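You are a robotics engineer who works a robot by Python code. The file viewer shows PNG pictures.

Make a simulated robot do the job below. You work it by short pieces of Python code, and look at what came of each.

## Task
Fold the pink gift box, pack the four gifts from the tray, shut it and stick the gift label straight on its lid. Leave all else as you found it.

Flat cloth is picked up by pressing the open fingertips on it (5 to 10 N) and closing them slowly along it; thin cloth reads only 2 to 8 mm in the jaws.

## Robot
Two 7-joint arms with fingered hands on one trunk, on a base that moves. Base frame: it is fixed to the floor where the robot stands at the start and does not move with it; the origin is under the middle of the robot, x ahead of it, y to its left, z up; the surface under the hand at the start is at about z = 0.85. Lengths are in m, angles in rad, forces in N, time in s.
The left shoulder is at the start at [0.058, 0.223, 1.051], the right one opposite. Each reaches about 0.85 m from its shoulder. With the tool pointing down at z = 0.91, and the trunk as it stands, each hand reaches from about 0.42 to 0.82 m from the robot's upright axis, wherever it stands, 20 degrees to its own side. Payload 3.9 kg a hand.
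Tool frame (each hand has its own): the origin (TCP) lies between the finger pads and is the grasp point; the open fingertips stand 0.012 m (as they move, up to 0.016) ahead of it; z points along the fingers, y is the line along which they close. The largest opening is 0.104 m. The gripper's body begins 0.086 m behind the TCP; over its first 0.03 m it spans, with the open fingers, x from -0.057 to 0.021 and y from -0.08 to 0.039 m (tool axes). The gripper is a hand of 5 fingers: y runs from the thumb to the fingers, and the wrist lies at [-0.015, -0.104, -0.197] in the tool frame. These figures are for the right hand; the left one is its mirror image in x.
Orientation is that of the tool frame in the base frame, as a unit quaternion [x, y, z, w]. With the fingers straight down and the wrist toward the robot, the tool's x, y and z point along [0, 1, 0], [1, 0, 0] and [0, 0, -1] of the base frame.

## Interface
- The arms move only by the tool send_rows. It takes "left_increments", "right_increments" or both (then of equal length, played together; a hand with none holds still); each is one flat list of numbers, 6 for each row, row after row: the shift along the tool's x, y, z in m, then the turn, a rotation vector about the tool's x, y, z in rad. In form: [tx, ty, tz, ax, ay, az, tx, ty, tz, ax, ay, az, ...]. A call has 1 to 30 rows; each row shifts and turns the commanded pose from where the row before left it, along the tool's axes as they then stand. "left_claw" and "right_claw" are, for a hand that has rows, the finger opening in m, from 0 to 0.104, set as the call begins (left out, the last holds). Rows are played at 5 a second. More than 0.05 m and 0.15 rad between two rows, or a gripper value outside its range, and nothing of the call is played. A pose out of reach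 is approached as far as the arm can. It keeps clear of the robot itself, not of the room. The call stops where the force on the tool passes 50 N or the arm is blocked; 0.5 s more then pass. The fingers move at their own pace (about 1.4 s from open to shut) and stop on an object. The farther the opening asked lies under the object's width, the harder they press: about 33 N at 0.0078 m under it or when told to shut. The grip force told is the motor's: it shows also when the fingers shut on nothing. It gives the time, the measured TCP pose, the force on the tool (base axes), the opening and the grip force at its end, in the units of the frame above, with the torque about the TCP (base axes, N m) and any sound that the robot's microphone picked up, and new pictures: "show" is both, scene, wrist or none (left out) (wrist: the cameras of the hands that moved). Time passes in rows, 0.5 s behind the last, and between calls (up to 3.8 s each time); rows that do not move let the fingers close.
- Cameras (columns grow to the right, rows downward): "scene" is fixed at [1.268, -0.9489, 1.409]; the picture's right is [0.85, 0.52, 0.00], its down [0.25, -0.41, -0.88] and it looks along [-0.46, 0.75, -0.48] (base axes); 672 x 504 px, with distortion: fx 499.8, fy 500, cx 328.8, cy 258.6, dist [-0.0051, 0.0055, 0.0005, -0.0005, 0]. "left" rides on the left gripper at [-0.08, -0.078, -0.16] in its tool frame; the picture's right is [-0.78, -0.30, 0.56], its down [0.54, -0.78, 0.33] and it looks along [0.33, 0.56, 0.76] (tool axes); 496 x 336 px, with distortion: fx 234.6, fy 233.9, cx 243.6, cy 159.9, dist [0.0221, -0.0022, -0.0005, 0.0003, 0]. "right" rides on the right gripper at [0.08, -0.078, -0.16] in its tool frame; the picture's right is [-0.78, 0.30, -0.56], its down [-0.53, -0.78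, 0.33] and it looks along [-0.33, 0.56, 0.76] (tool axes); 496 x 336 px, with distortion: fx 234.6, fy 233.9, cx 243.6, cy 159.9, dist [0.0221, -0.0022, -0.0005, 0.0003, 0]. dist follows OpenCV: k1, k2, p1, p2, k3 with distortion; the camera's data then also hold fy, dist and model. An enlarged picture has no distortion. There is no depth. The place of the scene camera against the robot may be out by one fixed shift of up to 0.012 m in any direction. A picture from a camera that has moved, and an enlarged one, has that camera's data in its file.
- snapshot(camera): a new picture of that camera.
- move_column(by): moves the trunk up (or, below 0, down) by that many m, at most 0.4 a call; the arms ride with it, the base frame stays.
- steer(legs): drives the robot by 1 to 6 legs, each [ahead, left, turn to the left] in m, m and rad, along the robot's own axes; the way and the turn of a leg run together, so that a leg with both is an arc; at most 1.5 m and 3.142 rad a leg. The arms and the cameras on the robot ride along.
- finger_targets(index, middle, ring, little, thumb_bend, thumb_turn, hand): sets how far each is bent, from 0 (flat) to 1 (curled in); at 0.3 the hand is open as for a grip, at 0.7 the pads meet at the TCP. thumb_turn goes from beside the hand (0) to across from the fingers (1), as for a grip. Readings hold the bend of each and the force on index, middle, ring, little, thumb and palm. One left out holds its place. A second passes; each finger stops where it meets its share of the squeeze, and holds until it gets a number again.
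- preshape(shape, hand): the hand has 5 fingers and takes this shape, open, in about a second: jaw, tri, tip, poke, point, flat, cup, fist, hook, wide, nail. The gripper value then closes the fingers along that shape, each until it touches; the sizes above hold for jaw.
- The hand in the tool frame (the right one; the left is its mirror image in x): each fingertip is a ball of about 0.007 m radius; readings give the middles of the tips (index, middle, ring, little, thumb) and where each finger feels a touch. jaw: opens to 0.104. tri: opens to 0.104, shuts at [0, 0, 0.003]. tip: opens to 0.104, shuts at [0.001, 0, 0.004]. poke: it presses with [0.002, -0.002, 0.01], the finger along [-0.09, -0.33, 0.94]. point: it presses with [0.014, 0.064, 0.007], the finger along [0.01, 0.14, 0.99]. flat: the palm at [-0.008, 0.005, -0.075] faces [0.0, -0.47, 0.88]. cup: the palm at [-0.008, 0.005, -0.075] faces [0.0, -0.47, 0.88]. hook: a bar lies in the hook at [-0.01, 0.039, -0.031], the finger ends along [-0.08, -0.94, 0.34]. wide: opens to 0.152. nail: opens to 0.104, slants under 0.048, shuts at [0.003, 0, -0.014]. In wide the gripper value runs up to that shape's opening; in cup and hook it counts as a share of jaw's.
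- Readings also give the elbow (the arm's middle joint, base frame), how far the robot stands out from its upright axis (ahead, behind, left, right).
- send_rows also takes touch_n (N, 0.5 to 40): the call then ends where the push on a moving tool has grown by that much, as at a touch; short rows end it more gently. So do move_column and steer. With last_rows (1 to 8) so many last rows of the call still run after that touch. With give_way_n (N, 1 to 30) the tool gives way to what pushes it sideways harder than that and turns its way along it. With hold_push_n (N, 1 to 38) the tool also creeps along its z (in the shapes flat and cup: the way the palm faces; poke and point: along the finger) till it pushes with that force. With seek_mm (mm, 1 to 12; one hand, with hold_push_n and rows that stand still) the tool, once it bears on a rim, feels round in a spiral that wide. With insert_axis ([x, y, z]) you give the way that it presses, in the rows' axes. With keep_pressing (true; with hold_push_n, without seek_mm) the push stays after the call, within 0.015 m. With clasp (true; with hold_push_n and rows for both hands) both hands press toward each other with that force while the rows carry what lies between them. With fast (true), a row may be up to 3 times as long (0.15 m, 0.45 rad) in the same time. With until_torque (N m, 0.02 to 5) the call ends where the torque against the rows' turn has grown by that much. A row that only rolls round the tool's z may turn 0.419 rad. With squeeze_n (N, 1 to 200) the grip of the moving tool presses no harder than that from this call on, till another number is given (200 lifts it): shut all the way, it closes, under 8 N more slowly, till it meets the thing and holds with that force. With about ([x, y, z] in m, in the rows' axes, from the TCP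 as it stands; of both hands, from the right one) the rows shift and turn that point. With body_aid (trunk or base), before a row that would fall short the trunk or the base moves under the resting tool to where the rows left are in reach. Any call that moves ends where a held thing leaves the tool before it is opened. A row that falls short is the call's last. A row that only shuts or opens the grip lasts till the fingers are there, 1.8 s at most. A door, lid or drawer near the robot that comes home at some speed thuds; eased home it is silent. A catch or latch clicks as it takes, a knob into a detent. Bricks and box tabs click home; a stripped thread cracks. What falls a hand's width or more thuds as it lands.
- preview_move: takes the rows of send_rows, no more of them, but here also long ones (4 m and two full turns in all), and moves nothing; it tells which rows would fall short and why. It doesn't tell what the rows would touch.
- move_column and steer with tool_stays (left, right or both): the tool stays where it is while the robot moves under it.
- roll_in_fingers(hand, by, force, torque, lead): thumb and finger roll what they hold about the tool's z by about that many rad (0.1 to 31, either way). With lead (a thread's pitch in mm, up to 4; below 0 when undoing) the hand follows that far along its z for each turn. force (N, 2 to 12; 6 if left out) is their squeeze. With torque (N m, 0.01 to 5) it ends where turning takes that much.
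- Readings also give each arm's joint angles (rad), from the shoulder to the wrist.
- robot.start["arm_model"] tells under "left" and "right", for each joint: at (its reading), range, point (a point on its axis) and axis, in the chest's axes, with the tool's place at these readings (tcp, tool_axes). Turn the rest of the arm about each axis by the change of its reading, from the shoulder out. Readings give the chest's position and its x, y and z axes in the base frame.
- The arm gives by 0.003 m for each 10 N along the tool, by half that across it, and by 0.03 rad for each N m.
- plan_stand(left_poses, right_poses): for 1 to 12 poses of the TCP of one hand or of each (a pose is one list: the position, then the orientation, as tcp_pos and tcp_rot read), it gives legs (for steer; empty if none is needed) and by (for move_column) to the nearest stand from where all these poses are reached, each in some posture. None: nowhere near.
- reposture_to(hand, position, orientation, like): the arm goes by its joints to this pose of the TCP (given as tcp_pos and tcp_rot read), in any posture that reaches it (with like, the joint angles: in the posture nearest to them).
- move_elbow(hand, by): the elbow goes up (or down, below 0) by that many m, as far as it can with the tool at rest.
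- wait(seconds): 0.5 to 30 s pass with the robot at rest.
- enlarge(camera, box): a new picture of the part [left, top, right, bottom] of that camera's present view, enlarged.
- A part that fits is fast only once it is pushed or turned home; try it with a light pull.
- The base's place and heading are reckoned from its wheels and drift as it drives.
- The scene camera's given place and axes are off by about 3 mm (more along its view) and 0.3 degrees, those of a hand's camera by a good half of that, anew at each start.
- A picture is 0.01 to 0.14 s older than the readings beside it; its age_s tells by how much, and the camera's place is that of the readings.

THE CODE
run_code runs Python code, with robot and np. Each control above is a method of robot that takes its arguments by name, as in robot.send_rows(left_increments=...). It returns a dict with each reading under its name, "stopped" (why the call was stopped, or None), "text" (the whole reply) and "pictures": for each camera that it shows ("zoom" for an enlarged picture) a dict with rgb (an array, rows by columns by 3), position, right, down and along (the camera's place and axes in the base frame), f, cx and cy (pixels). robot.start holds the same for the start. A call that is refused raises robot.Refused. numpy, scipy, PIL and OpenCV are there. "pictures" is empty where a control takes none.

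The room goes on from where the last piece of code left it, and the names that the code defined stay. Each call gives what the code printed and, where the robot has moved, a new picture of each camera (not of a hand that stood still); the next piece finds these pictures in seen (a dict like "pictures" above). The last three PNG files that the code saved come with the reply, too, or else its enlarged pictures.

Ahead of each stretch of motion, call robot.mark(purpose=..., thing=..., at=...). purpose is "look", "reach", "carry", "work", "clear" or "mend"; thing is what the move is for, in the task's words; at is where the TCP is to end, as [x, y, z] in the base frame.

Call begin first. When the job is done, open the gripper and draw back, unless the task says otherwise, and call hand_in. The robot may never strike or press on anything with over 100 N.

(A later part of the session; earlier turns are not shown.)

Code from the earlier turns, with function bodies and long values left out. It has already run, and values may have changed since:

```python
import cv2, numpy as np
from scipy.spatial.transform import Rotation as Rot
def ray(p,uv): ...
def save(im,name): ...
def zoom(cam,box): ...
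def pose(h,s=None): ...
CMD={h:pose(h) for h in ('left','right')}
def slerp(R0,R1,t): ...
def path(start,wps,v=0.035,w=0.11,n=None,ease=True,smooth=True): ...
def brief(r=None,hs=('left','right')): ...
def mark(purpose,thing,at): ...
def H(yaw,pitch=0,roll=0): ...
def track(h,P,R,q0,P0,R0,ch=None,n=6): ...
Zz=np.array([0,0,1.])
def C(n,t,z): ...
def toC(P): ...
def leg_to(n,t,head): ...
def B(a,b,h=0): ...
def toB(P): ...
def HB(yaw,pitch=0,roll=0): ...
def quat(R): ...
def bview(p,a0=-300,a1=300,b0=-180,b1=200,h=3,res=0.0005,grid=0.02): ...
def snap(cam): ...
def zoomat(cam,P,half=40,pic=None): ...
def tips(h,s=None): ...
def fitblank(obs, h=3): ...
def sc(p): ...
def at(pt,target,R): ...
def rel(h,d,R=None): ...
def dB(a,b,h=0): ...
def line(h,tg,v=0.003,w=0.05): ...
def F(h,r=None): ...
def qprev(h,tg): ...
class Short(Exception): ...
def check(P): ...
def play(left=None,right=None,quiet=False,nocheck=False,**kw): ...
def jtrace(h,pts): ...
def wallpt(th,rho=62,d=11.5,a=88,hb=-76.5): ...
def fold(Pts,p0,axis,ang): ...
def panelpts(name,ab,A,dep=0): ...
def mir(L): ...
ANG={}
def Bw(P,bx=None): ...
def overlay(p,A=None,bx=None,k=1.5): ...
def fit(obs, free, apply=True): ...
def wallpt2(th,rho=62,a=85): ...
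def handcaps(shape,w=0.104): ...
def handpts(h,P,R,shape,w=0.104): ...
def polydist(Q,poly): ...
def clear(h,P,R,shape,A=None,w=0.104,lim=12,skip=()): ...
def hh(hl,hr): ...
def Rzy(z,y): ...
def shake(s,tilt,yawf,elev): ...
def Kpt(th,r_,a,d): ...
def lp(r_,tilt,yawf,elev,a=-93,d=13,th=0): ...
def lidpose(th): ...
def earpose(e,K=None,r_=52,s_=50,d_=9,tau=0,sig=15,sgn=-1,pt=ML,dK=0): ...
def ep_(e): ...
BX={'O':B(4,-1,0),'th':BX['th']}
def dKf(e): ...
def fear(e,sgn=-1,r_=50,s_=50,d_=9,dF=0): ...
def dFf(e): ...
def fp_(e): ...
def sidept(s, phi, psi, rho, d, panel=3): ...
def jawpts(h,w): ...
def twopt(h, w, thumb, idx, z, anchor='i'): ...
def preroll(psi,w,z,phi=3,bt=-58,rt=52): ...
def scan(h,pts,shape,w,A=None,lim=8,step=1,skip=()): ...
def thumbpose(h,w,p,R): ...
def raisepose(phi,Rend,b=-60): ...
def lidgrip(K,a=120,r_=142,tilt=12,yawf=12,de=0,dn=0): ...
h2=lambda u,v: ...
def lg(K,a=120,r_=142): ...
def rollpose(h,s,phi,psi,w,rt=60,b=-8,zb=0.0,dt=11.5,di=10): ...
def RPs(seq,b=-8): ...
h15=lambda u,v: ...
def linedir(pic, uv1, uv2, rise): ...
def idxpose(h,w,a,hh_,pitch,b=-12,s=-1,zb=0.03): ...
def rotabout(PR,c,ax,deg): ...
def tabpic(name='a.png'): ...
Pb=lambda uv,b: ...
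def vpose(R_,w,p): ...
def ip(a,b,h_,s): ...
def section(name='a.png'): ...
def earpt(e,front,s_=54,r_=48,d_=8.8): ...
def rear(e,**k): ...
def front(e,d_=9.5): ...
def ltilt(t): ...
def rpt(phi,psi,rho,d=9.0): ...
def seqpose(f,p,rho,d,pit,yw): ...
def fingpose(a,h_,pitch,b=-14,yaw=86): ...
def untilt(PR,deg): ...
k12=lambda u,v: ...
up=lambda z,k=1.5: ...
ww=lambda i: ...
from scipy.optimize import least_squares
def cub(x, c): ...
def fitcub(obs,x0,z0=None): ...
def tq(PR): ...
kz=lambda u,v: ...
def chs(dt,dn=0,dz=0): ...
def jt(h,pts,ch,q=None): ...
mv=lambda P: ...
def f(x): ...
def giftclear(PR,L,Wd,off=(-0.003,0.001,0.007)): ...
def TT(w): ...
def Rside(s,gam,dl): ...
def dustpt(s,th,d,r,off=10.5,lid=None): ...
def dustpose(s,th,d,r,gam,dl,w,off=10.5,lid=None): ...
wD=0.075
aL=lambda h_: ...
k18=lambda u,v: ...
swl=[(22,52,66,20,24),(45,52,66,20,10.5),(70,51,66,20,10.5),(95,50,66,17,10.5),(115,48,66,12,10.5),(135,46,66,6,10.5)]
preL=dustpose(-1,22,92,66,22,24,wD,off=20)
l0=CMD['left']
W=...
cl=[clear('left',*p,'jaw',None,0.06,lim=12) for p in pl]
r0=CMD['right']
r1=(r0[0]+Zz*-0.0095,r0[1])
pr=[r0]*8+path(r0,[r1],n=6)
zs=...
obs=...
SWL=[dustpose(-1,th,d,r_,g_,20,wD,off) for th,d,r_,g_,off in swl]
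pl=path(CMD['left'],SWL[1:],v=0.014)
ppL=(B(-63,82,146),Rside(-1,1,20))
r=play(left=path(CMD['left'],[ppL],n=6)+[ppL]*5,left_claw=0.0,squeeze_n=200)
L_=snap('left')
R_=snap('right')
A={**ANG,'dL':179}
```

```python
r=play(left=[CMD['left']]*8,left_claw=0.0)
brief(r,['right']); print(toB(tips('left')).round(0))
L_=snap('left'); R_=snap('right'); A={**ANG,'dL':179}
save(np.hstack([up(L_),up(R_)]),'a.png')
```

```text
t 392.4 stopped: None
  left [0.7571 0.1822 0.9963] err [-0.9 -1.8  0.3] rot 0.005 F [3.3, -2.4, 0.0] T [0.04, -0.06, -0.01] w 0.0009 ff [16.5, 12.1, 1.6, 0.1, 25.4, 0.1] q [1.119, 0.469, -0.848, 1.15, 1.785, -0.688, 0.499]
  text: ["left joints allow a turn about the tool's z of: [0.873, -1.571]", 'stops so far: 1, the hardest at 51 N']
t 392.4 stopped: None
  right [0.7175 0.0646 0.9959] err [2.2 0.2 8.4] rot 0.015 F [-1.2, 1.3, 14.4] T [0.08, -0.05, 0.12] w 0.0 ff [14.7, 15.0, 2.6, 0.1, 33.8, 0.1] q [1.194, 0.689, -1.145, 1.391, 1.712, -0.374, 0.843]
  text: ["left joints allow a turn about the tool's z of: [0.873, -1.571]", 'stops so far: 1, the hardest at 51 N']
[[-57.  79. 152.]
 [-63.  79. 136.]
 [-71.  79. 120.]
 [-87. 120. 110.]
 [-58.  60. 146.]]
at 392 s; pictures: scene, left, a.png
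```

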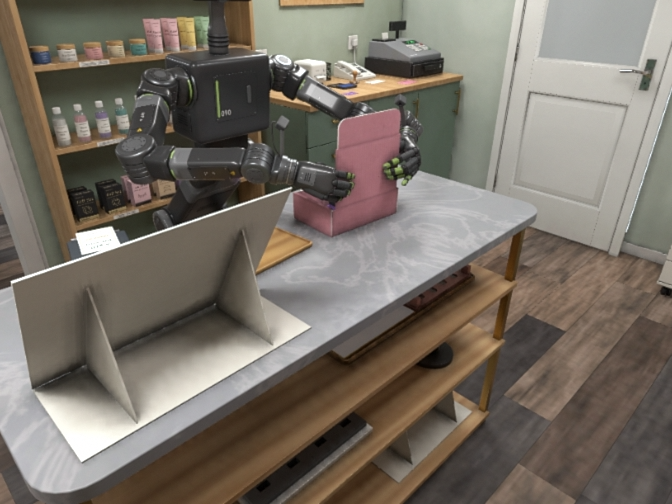

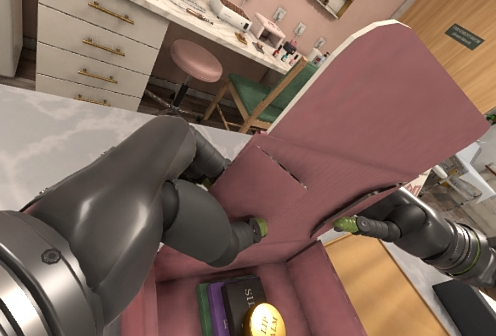

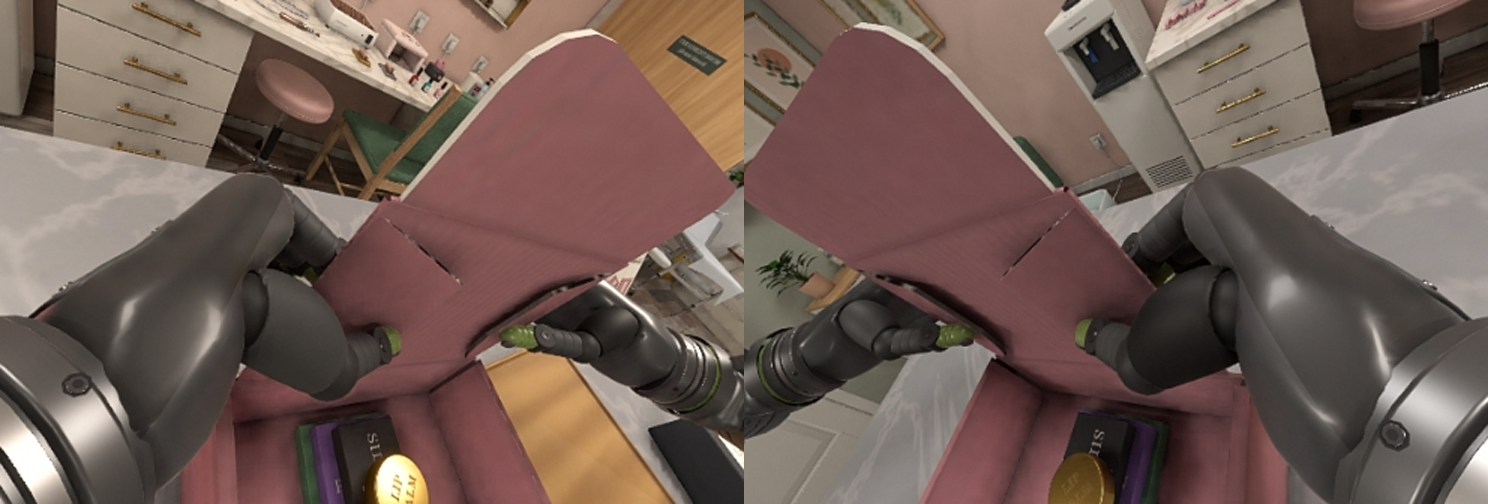

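```python
ANG.update(lid=2.5,dL=179,dR=95,tuck=0)
def tuckpt(lid,tau,d,a=-55,off=10.8):
    A={**ANG,'lid':lid,'tuck':tau}; return panelpts('tuck',(a,299+d),A,off)[0]
def tuckpose(lid,tau,d,yaw,pitch,a=-55,off=10.8,w=None):
    return at(TT(w or wD),B(*tuckpt(lid,tau,d,a,off)),HB(yaw,pitch))
tk=[(0,50,18,26,36),(15,52,18,26,19),(35,52,17,26,11),(55,51,16,26,10.8),(78,50,15,26,10.8),(100,50,14,26,10.8)]
TK=[tuckpose(2.5,t,d,y_,p_,off=o) for t,d,y_,p_,o in tk]
for s_,p in zip(tk,TK): print(s_,toB(p[0]+p[1]@TT(wD)).round(0),clear('right',*p,'jaw',{'tuck':s_[0]},wD,lim=16),hh((*pose('left'),'jaw',0.003),(*p,'jaw',wD)))
r0=CMD['right']; Ra=Rside(1,6,22)
W=[(B(78,80,148),r0[1]),(B(135,84,152),Ra),(B(178,128,195),slerp(Ra,TK[0][1],0.3)),(B(120,172,265),slerp(Ra,TK[0][1],0.68)),(TK[0][0]+dB(55,12,6),slerp(Ra,TK[0][1],0.95)),TK[0]]
pr=[r0,(r0[0]+Zz*0.004,r0[1]),(r0[0]+Zz*0.008,r0[1])]; pr+=path(pr[-1],W,v=0.035,w=0.13)
print(len(pr),check({'right':pr+path(TK[0],TK[1:],v=0.015)})); scan('right',pr,'jaw',wD,lim=14)
print(jtrace('right',pr+path(TK[0],TK[1:],v=0.015))[len(pr)::2].round(2))
```

```text
(0, 50, 18, 26, 36) [-55. 111. 276.] tuck/t1:8 tuck/t2:10 (100, 'i0', 't2')
(15, 52, 18, 26, 19) [-55.  80. 281.] tuck/t1:-1 tuck/t2:0 (107, 't0', 't2')
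(35, 52, 17, 26, 11) [-55.  54. 274.] tuck/t2:-1 tuck/t1:0 (97, 't0', 't2')
(55, 51, 16, 26, 10.8) [-55.  40. 263.] tuck/t2:0 tuck/t1:6 (87, 't0', 't2')
(78, 50, 15, 26, 10.8) [-55.  29. 246.] tuck/t2:0 tuck/t1:13 (73, 't0', 't2')
(100, 50, 14, 26, 10.8) [-55.  25. 227.] tuck/t2:0 (60, 't0', 't2')
19 None
0 [ 64.  80. 138.] [ 1.18  0.69 -1.14  1.38  1.7  -0.38  0.84  0.  ] dR/t1:-9 dR/t0:-8 dR/t2:12
1 [ 64.  80. 142.] [ 1.18  0.69 -1.14  1.39  1.69 -0.39  0.86  0.  ] dR/t1:-9 dR/t0:-8 dR/t2:12
2 [ 64.  80. 146.] [ 1.19  0.69 -1.13  1.39  1.68 -0.39  0.87  0.  ] dR/t1:-9 dR/t0:-8 dR/t2:12
3 [ 75.  80. 148.] [ 1.17  0.7  -1.1   1.39  1.7  -0.42  0.83  0.  ] dR/t1:-10 dR/t2:1 dR/t0:3
4 [108.  81. 150.] [ 1.17  0.78 -1.09  1.43  1.68 -0.42  0.87  0.  ] dR/t2:-9 dR/t1:8
5 [138.  85. 153.] [ 1.18  0.83 -1.09  1.44  1.65 -0.43  0.9   0.  ] 
6 [160.  99. 164.] [ 1.23  0.83 -1.08  1.39  1.65 -0.52  0.78  0.  ] 
7 [176. 117. 181.] [ 1.3   0.81 -1.08  1.31  1.63 -0.6   0.69  0.  ] 
8 [177. 130. 199.] [ 1.38  0.77 -1.1   1.26  1.56 -0.66  0.66  0.  ] 
9 [166. 144. 218.] [ 1.47  0.71 -1.14  1.21  1.47 -0.7   0.64  0.  ] 
10 [149. 158. 239.] [ 1.55  0.64 -1.18  1.15  1.39 -0.75  0.63  0.  ] 
11 [130. 169. 258.] [ 1.62  0.56 -1.22  1.09  1.31 -0.78  0.61  0.  ] 
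12 [109. 174. 272.] [ 1.68  0.49 -1.25  1.05  1.24 -0.81  0.61  0.  ] 
13 [ 80. 173. 285.] [ 1.72  0.41 -1.29  1.03  1.16 -0.84  0.64  0.  ] 
14 [ 44. 170. 296.] [ 1.77  0.33 -1.32  1.    1.09 -0.87  0.68  0.  ] 
15 [  8. 164. 303.] [ 1.8   0.23 -1.36  0.96  1.03 -0.9   0.71  0.  ] 
16 [-26. 158. 304.] [ 1.82  0.15 -1.39  0.92  0.97 -0.92  0.73  0.  ] 
17 [-56. 151. 301.] [ 1.83  0.07 -1.41  0.88  0.94 -0.93  0.76  0.01] tuck/t1:12 tuck/t2:13
18 [-67. 149. 299.] [ 1.83  0.04 -1.43  0.87  0.93 -0.93  0.77  0.01] tuck/t1:8 tuck/t2:10
[[ 1.83  0.05 -1.43  0.9   0.92 -0.94  0.79  0.  ]
 [ 1.84  0.11 -1.43  1.06  0.88 -1.02  0.89  0.  ]
 [ 1.84  0.16 -1.44  1.22  0.83 -1.09  1.    0.  ]
 [ 1.82  0.19 -1.46  1.34  0.77 -1.16  1.11  0.  ]
 [ 1.79  0.2  -1.48  1.4   0.71 -1.19  1.19  0.  ]]
at 392 s; pictures: scene
```

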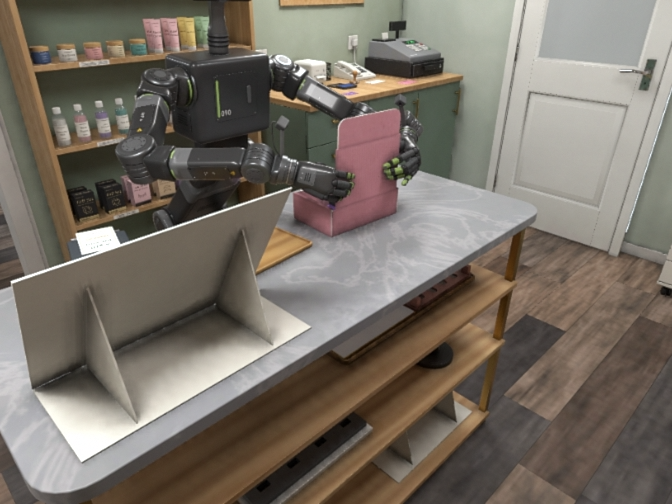

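```python
l0=CMD['left']; l1=(l0[0]+Zz*-0.0095,l0[1])
pl=path(l0,[l1],n=4)
mark('reach','tuck flap of the gift box lid',TK[0][0])
r=play(left=pl,right=pr,right_claw=wD)
print(toB(tips('left')).round(0)); print(toB(tips('right')).round(0))
L_=snap('left'); R_=snap('right'); zs=sc(zoom('scene',[260,60,460,260]))
save(np.hstack([overlay(L_),overlay(R_)]),'a.png'); save(overlay(zs,k=1.5),'b.png')
```

```text
t 398.4 stopped: None
  left [0.7586 0.1824 0.9946] err [ 0.6 -1.6  8.1] rot 0.01 F [0.3, -1.4, 12.8] T [0.02, 0.11, -0.05] w 0.0023 ff [12.6, 15.4, 0.8, 0.1, 28.5, 0.1] q [1.112, 0.464, -0.838, 1.143, 1.796, -0.691, 0.48]
  right [0.822  0.168  1.1483] err [-0.4  1.4 -0.4] rot 0.01 F [-0.6, -0.2, 1.1] T [0.01, 0.0, -0.01] w 0.0768 ff [0.1, 0.0, 0.1, 0.0, 0.0, 0.0] q [1.848, 0.051, -1.464, 0.881, 0.96, -0.92, 0.787]
  text: ["left joints allow a turn about the tool's z of: [0.873, -1.571]", "right joints allow a turn about the tool's z of: [0.873, -0.698]", 'stops so far: 1, the hardest at 51 N']
[[-58.  80. 149.]
 [-65.  79. 135.]
 [-71.  81. 119.]
 [-87. 121. 108.]
 [-60.  61. 145.]]
[[-87. 186. 315.]
 [-70. 191. 314.]
 [-55. 195. 317.]
 [-40. 195. 330.]
 [-55. 109. 276.]]
at 398 s; pictures: scene, right, a.png, b.png
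```

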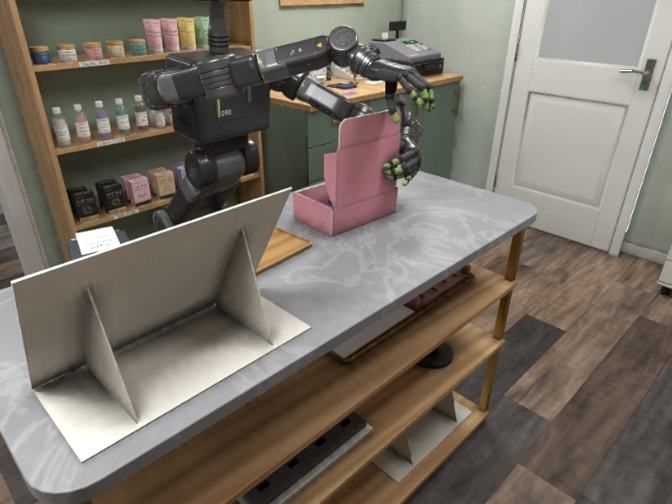

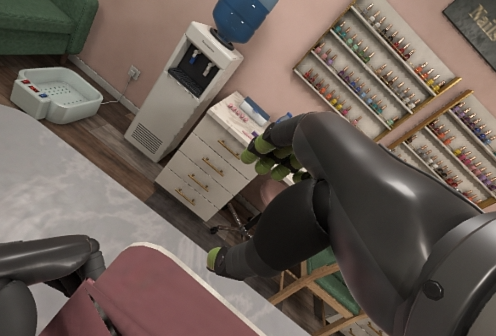

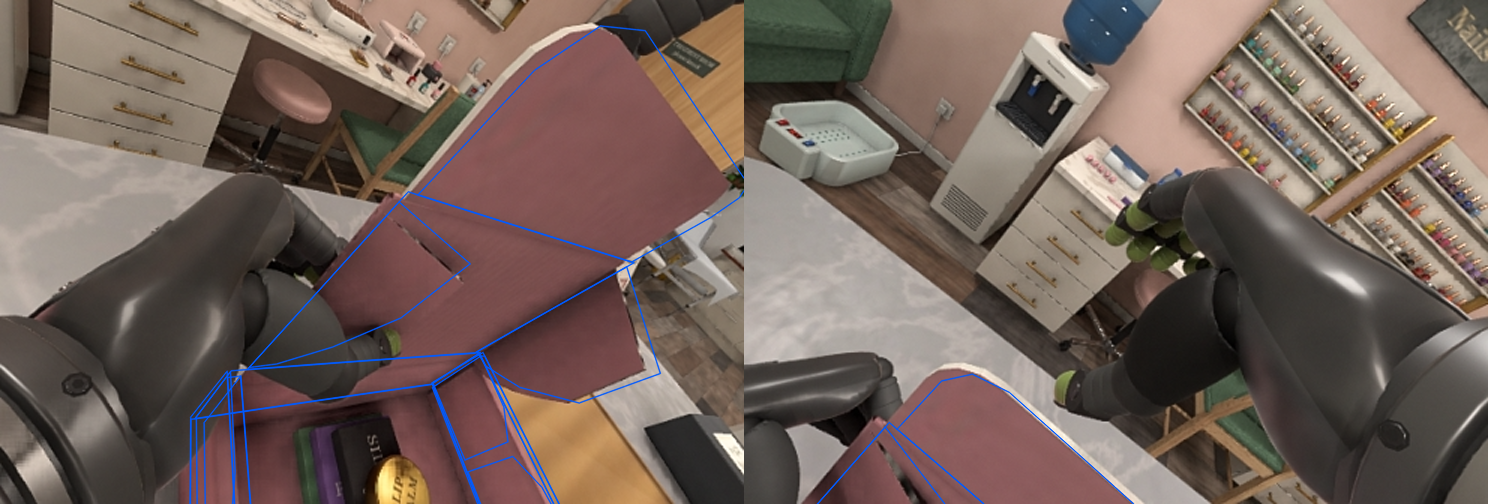

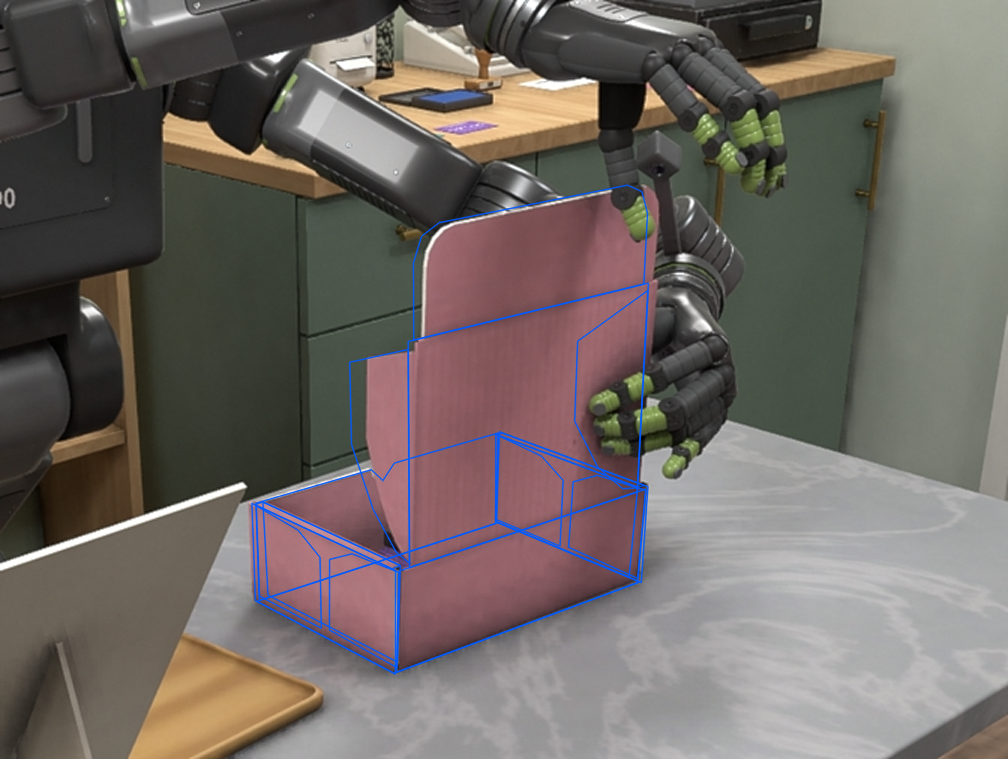

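```python
obs=[(zs,h15(367,360),'dR',(172,271),2.5),(zs,h15(415,343),'lid',(107,299),2),(zs,h15(657,282),'lid',(-107,299),2.5),(L_,h15(645,371),'dR',(172,271),0),(L_,h15(392,196),'lid',(-107,299),1),(R_,h15(880-744,420),'lid',(-107,299),1),(zs,h15(397,674),'base',(120,78),3),(zs,h15(639,585),'base',(-120,78),3)]
fit(obs,['lid','dR','pose'])
lid0=float(ANG['lid'])
TK=[tuckpose(lid0+min(t,30)/30*3,t,d,y_,p_,off=o) for t,d,y_,p_,o in tk]
TK[-1]=tuckpose(lid0+3,95,50,14,26)
pr=path(CMD['right'],TK[1:],v=0.013)
mark('work','tuck flap of the gift box lid: fold it in',TK[-1][0])
r=play(right=pr)
brief(r,['left']); print(toB(tips('right')).round(0))
L_=snap('left'); R_=snap('right'); zs=sc(zoom('scene',[260,60,460,260])); A={**ANG,'tuck':95,'lid':lid0+3}
save(np.hstack([overlay(L_,A),overlay(R_,A)]),'a.png'); save(overlay(zs,A,k=1.5),'b.png')
```

```text
fit {'lid': 1.9, 'dR': 106.6} [-3.2 -2.1  0.7] res [1.8 1.5 2.9 2.1 3.  1.  1.4 3. ]
t 401.0 stopped: None
  right [0.7341 0.1986 1.1015] err [0.9 0.4 0.3] rot 0.012 F [3.9, 0.2, 4.9] T [0.01, 0.19, -0.05] w 0.075 ff [0.1, 0.0, 0.1, 0.0, 6.2, 0.1] q [1.84, 0.206, -1.546, 1.443, 0.757, -1.176, 1.237]
  text: ["right joints allow a turn about the tool's z of: [1.396, -1.92]", 'stops so far: 1, the hardest at 51 N']
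t 401.0 stopped: None
  left [0.7559 0.1825 0.9863] err [-2.1 -1.5 -0.2] rot 0.017 F [-5.0, 0.3, 0.8] T [-0.23, -0.45, 0.1] w 0.0026 ff [1.5, 18.1, 8.1, 0.0, 32.0, 0.1] q [1.098, 0.468, -0.841, 1.155, 1.785, -0.674, 0.468]
  text: ["right joints allow a turn about the tool's z of: [1.396, -1.92]", 'stops so far: 1, the hardest at 51 N']
[[-81.  97. 268.]
 [-64. 101. 267.]
 [-49. 104. 270.]
 [-34. 102. 283.]
 [-57.  21. 231.]]
at 401 s; pictures: scene, right, left, a.png, b.png
```

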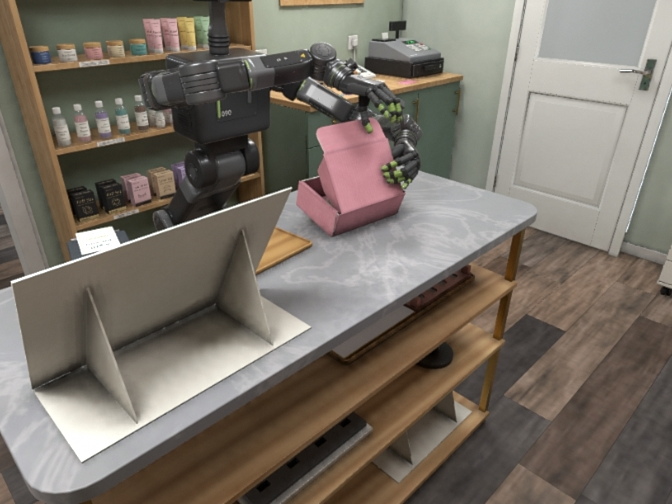

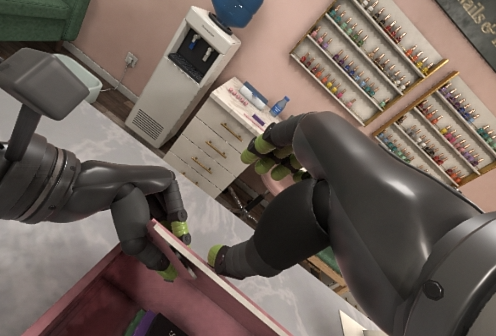

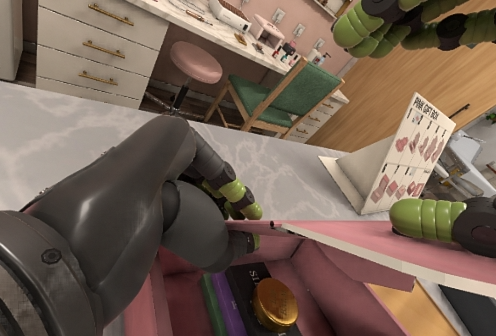

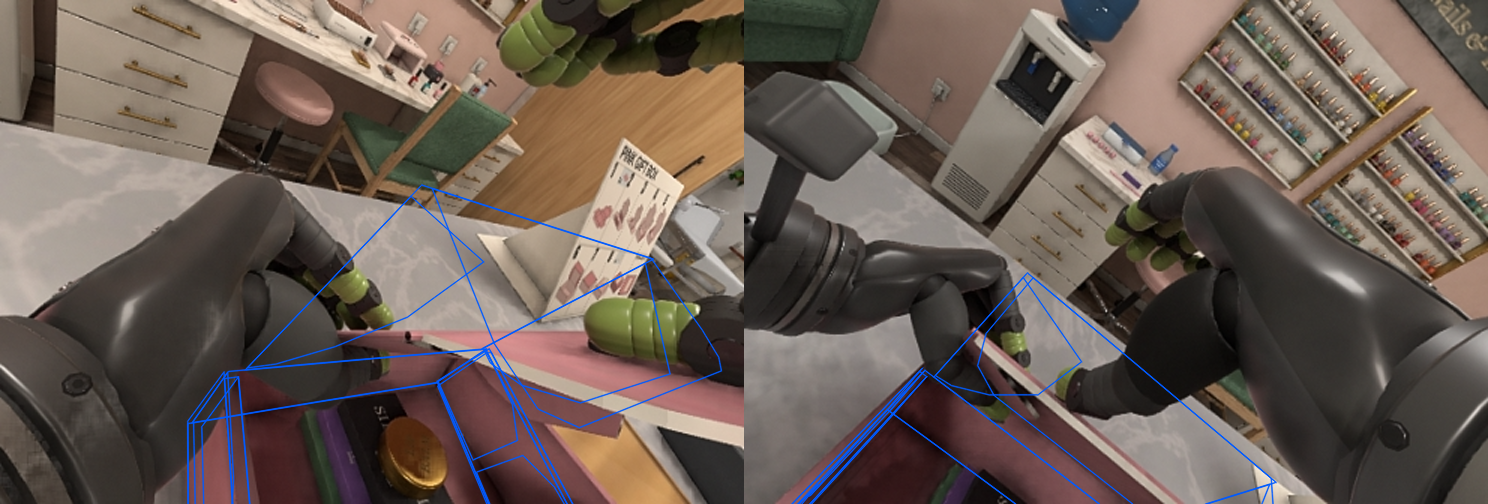

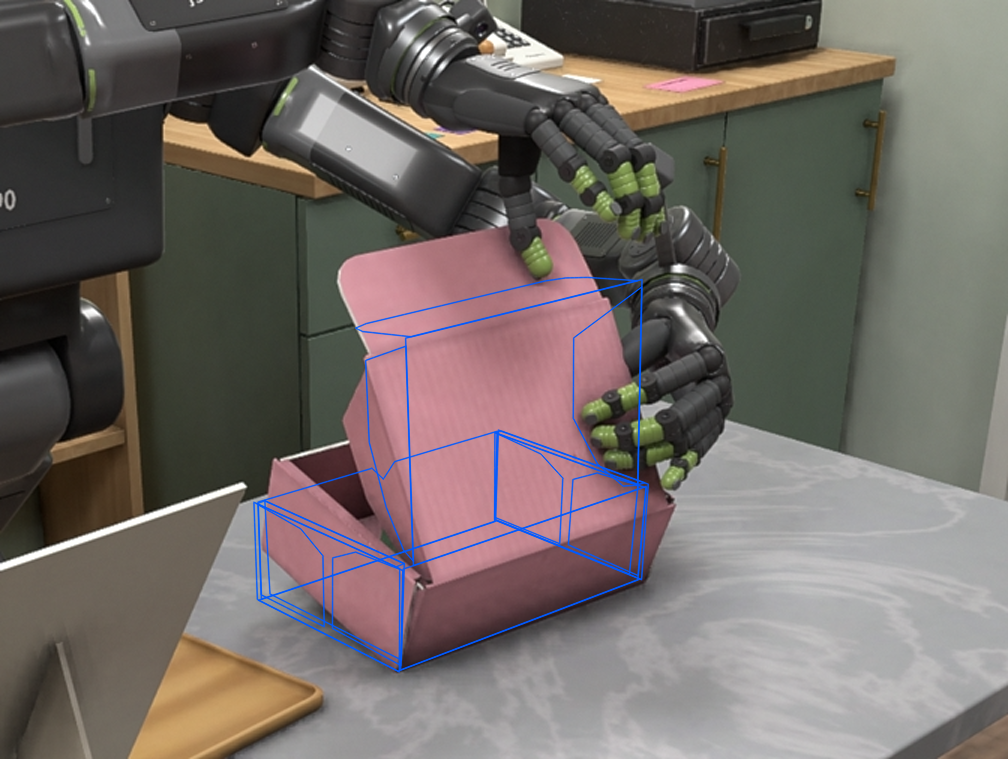

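```python
def tiltW(Wp,deg):
    c=B(0,79,0); ax=dB(1000,0); Q=Rot.from_rotvec(-ax/np.linalg.norm(ax)*np.radians(deg)).as_matrix(); return c+(Wp-c)@Q.T
obs=[(zs,h15(277,459),'F',(116,-151),1.5),(zs,h15(400,672),'base',(120,78),3),(zs,h15(675,504),'K',(-116,150),2.5),(zs,h15(420,585),'K',(116,150),2.5),(zs,h15(366,359),'lid',(107,299),2),(zs,h15(606,299),'lid',(-107,299),2.5),(zs,h15(343,424),'dR',(172,271),2.5),(zs,h15(355,256),'tuck',(82,367),2.5),(zs,h15(545,219),'tuck',(-82,367),2.5),
(L_,h15(408,337),'lid',(-107,299),1.2),(R_,h15(974-744,334),'tuck',(-82,367),1.2)]
def f(x):
    A={**ANG,'lid':x[1],'tuck':x[2],'dR':x[3]}; out=[]
    for o in obs:
        Wp=tiltW(Bw(panelpts(o[2],o[3],A,o[4])),x[0])[0]; d=ray(o[0],o[1])[0]; v=Wp-np.array(o[0]['position']); out+=list((v-d*(v@d))*1000)
    return np.array(out)
s=least_squares(f,[17,45,8,105],loss='soft_l1',f_scale=3); print(s.x.round(1),np.linalg.norm(s.fun.reshape(-1,3),axis=1).round(1))
A={**ANG,'lid':s.x[1],'tuck':s.x[2]}
print(toB(tiltW(Bw(panelpts('tuck',[(-55,299),(-55,367)],A,2.5)),s.x[0])).round(0), r['right_touch'],toB(tips('left')).round(0),r['left_touch'])
save(np.hstack([up(zoom('left',[170,220,370,336]),1.5),up(zoom('scene',[290,110,420,240]),1.0)[:496] if False else up(zoom('right',[100,190,320,336]),1.5)]),'a.png')
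```

```text
[ 18.9  49.    8.9 105.1] [ 7.7  3.1  1.4  6.9  1.3  2.9  2.3  1.9  6.   4.6 25.1]
[[-55.  34. 205.]
 [-55.  -8. 259.]] [None, None, None, None, [0.0041, -0.0523, 0.0037]] [[-56.  71. 140.]
 [-59.  78. 126.]
 [-65.  86. 109.]
 [-82. 124. 101.]
 [-58.  55. 129.]] [[-0.002, -0.0172, -0.0023], [0.0136, -0.0075, 0.0072], [0.0291, -0.0013, 0.0021], None, [0.0059, -0.0243, 0.0025]]
at 401 s; pictures: a.png
```

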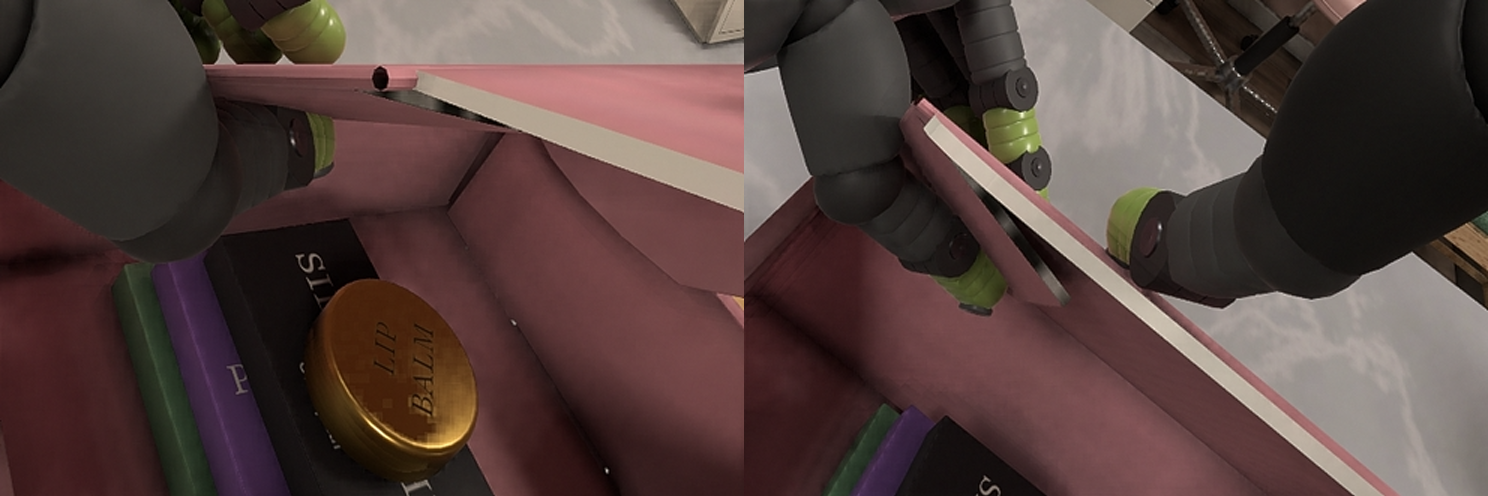

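```python
dv=dB(0,-25,5.5)
mark('mend','gift box: set it flat again',CMD['left'][0]+dv)
r=play(left=path(CMD['left'],[rel('left',dv)],n=8),right=path(CMD['right'],[rel('right',dv)],n=8))
print(toB(tips('left')).round(0)); print(toB(tips('right')).round(0))
L_=snap('left'); R_=snap('right'); zs=sc(zoom('scene',[270,90,440,250])); A={**ANG,'tuck':9,'lid':31.5}
save(np.hstack([overlay(L_,A),overlay(R_,A)]),'a.png'); save(overlay(zs,A,k=1.5),'b.png')
```

```text
t 403.3 stopped: None
  left [0.7324 0.1927 0.9897] err [-1.8  0.9 -2.3] rot 0.022 F [-6.0, 1.6, -0.1] T [-0.28, -0.65, 0.06] w 0.0017 ff [3.2, 21.9, 6.1, 0.1, 36.8, 0.1] q [1.052, 0.541, -0.855, 1.304, 1.744, -0.634, 0.56]
  right [0.7112 0.207  1.1074] err [1.7 1.1 0.7] rot 0.011 F [4.6, -1.2, 3.5] T [-0.01, 0.05, 0.01] w 0.0758 ff [0.1, 0.0, 0.1, 0.0, 6.1, 0.0] q [1.854, 0.227, -1.548, 1.543, 0.75, -1.237, 1.295]
  text: ["left joints allow a turn about the tool's z of: [1.222, -1.745]", "right joints allow a turn about the tool's z of: [1.571, -2.094]", 'stops so far: 1, the hardest at 51 N']
[[-59.  46. 144.]
 [-61.  54. 130.]
 [-68.  60. 114.]
 [-84.  98. 104.]
 [-59.  30. 133.]]
[[-82.  73. 274.]
 [-65.  76. 273.]
 [-50.  80. 276.]
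 [-34.  78. 289.]
 [-56.  -4. 237.]]
at 403 s; pictures: scene, right, left, a.png, b.png
```

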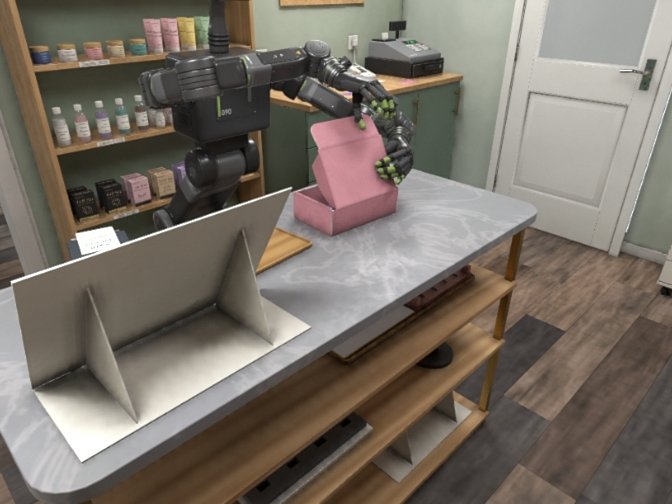

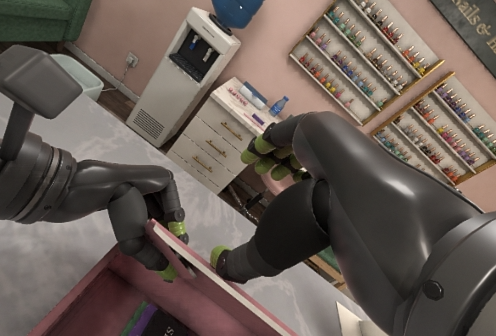

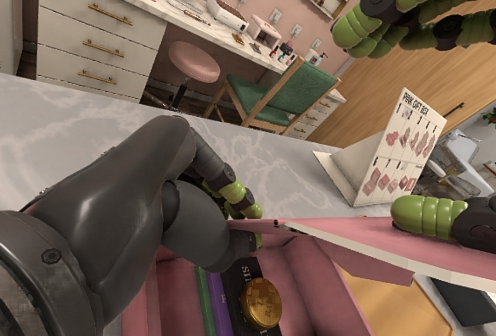

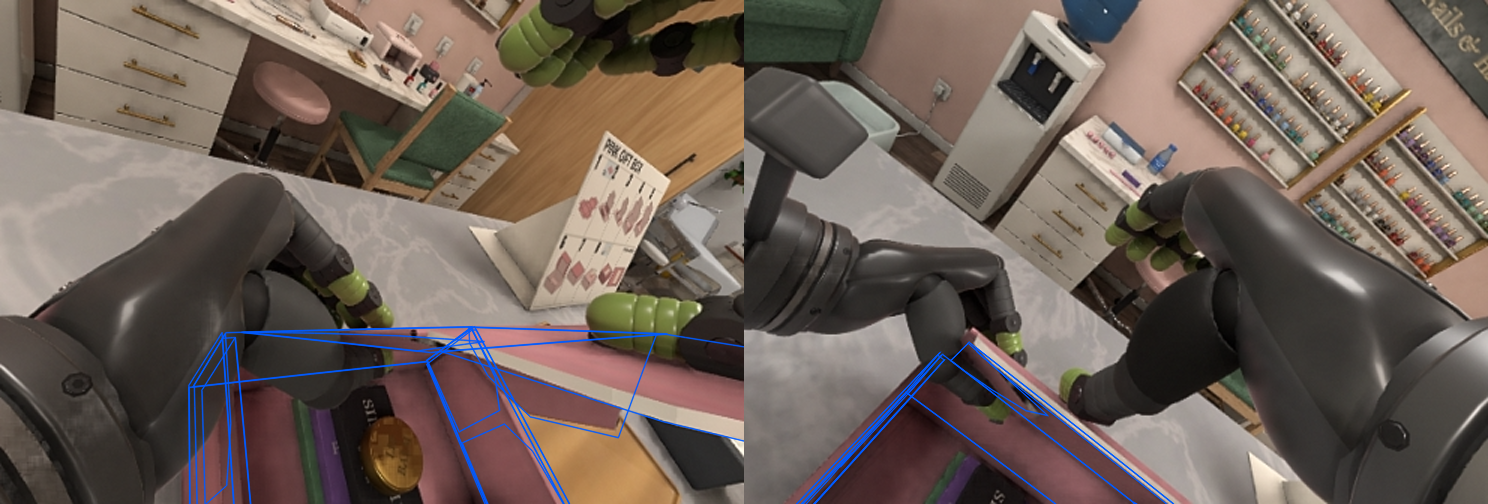

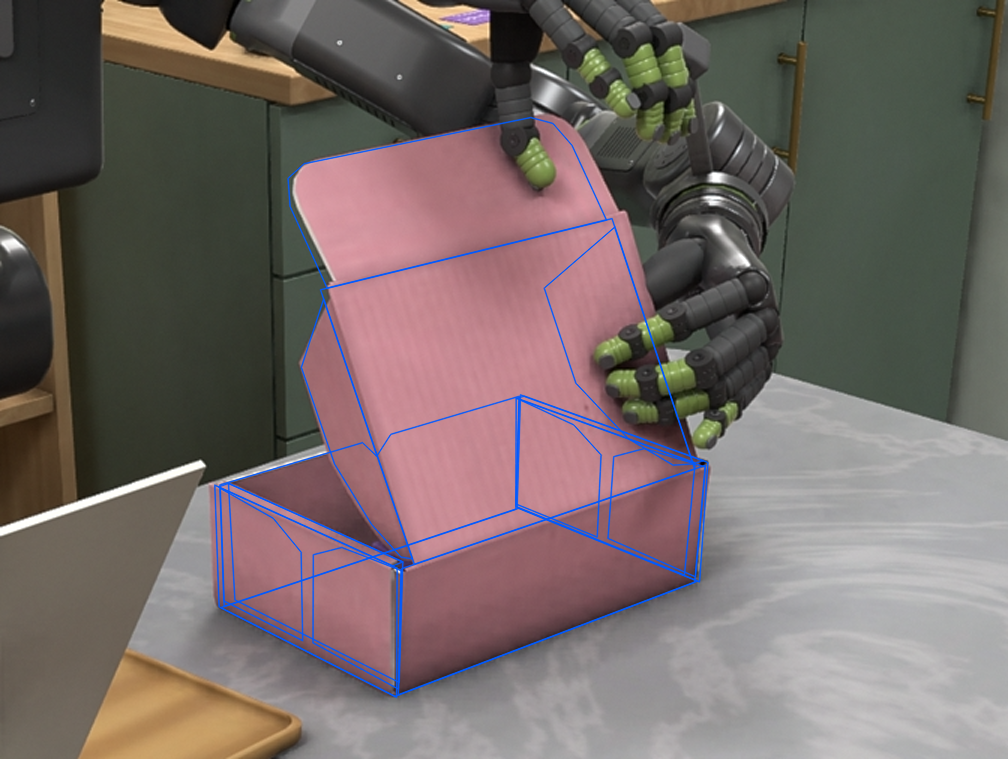

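```python
ANG.update(lid=30.5,tuck=9,dR=105)
TK2=[tuckpose(30.5,t,d,14,26) for t,d in ((11,45),(18,55),(32,56),(48,55))]
for p,t in zip(TK2,(11,18,32,48)): print(toB(p[0]+p[1]@TT(wD)).round(0),clear('right',*p,'jaw',{'tuck':t},wD,lim=12),hh((*pose('left'),'jaw',0.003),(*p,'jaw',wD)))
pr=path(CMD['right'],TK2,v=0.007)
mark('work','tuck flap of the gift box lid: fold it in',TK2[-1][0])
r=play(right=pr)
brief(r,['left']); print(toB(tips('right')).round(0))
L_=snap('left'); R_=snap('right'); zs=sc(zoom('scene',[270,90,440,250])); A={**ANG,'tuck':48}
save(np.hstack([overlay(L_,A),overlay(R_,A)]),'a.png'); save(overlay(zs,A,k=1.5),'b.png')
```

```text
[-55. -14. 248.] tuck/t1:-2 tuck/t2:0 (85, 't0', 't2')
[-55. -27. 252.] tuck/t2:0 tuck/t1:5 (93, 't0', 't2')
[-55. -38. 243.] tuck/t2:0 tuck/t1:9 (89, 'cam', 'i2')
[-55. -45. 230.] tuck/t2:0 (85, 'cam', 'i1')
t 406.6 stopped: None
  right [0.6722 0.2183 1.1012] err [-0.7  0.4 -1.1] rot 0.009 F [1.4, 0.2, 0.3] T [-0.01, 0.01, -0.06] w 0.0738 ff [0.9, 0.0, 0.0, 0.0, 0.1, 0.1] q [1.848, 0.248, -1.536, 1.7, 0.721, -1.346, 1.381]
  text: ["right joints allow a turn about the tool's z of: [1.92, -2.618]", 'stops so far: 1, the hardest at 51 N']
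t 406.6 stopped: None
  left [0.7345 0.1922 0.9931] err [0.3 0.4 1.1] rot 0.008 F [-0.7, 1.3, 1.5] T [-0.05, -0.22, -0.03] w 0.0016 ff [13.5, 12.1, 0.2, 0.0, 26.0, 0.0] q [1.063, 0.539, -0.859, 1.295, 1.744, -0.648, 0.574]
  text: ["right joints allow a turn about the tool's z of: [1.92, -2.618]", 'stops so far: 1, the hardest at 51 N']
[[-80.  32. 268.]
 [-63.  36. 267.]
 [-48.  39. 270.]
 [-33.  37. 283.]
 [-55. -47. 228.]]
at 407 s; pictures: scene, right, a.png, b.png
```

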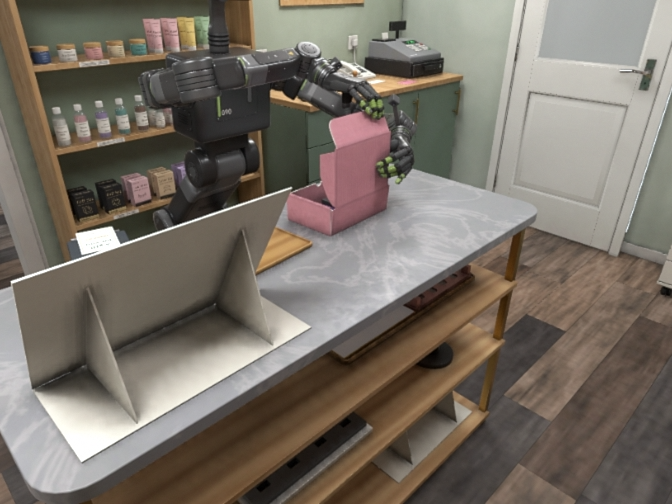

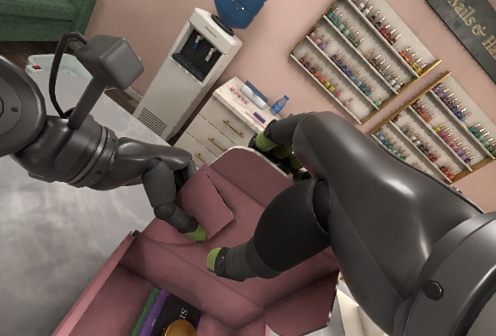

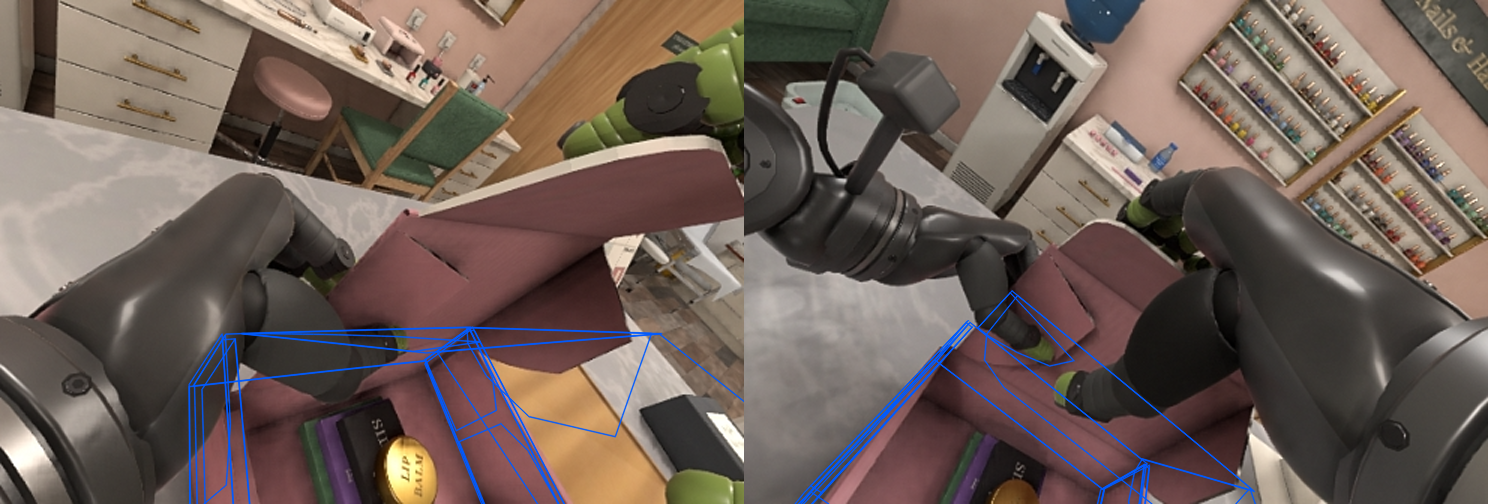

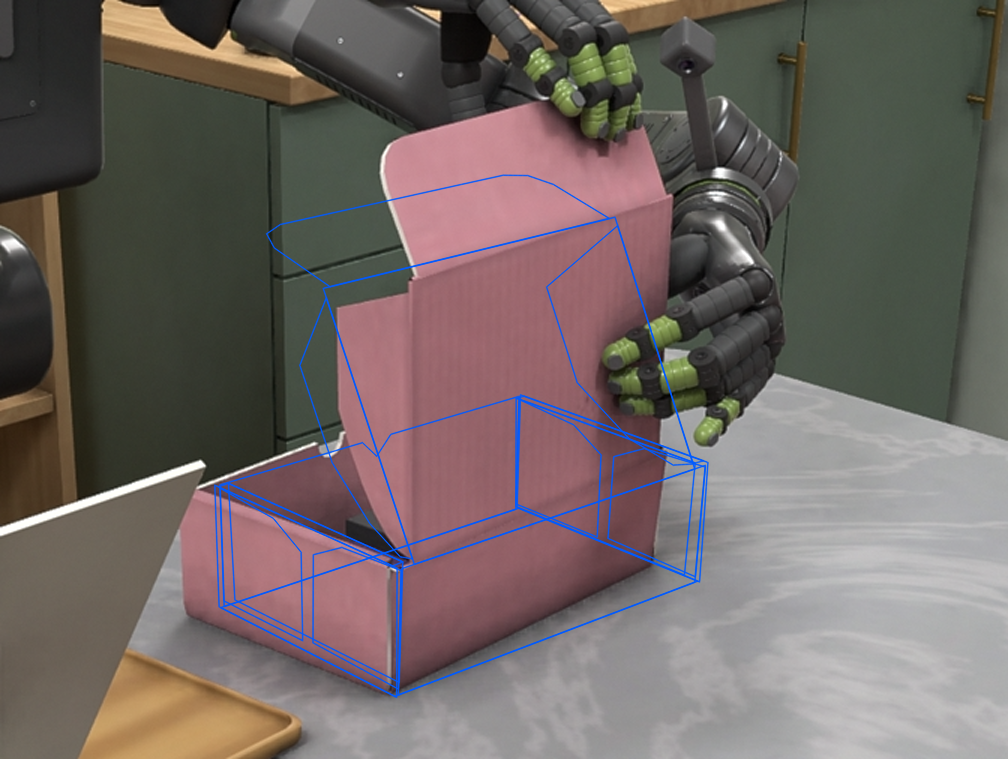

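```python
ANG.update(lid=5,tuck=27)
obs=[(zs,h15(391,693),'base',(120,78),3),(zs,h15(654,569),'base',(-120,78),3),(zs,h15(186,611),'base',(120.5,-78),3),(zs,h15(411,280),'lid',(107,299),2),(zs,h15(671,196),'lid',(-107,299),2.5),(zs,h15(338,309),'dR',(172,271),2.5),(zs,h15(396,139),'tuck',(82,367),2),
(L_,h15(406,212),'lid',(-107,299),1.2),(L_,h15(629,341),'dR',(172,271),0),(L_,h15(232,391),'K',(-116,150),1),(R_,h15(1054-744,247),'lid',(-107,299),1.2),(R_,h15(945-744,348),'K',(-116,150),1)]
fit(obs,['pose','lid','tuck','dR']); print(BX,toC(BX['O']))
save(np.hstack([overlay(L_),overlay(R_)]),'a.png'); save(overlay(zs,k=1.5),'b.png')
print(toB(tips('left')).round(0)); print(toB(tips('right')).round(0))
```

```text
fit {'lid': 1.8, 'tuck': 28.6, 'dR': 108.2} [  8.9 -20.1   7.2] res [2.8 1.7 4.  0.4 1.7 3.8 1.7 3.1 4.4 1.6 2.5 2. ]
{'O': array([0.6372, 0.1522, 0.85  ]), 'th': np.float64(-10.847917975040442)} [0.5794 0.3059 0.85  ]
[[-55.  84. 146.]
 [-62.  84. 133.]
 [-69.  86. 119.]
 [-77. 130. 107.]
 [-57.  65. 146.]]
[[-82.  63. 268.]
 [-65.  65. 267.]
 [-49.  66. 270.]
 [-34.  62. 283.]
 [-67. -18. 228.]]
at 407 s; pictures: a.png, b.png
```

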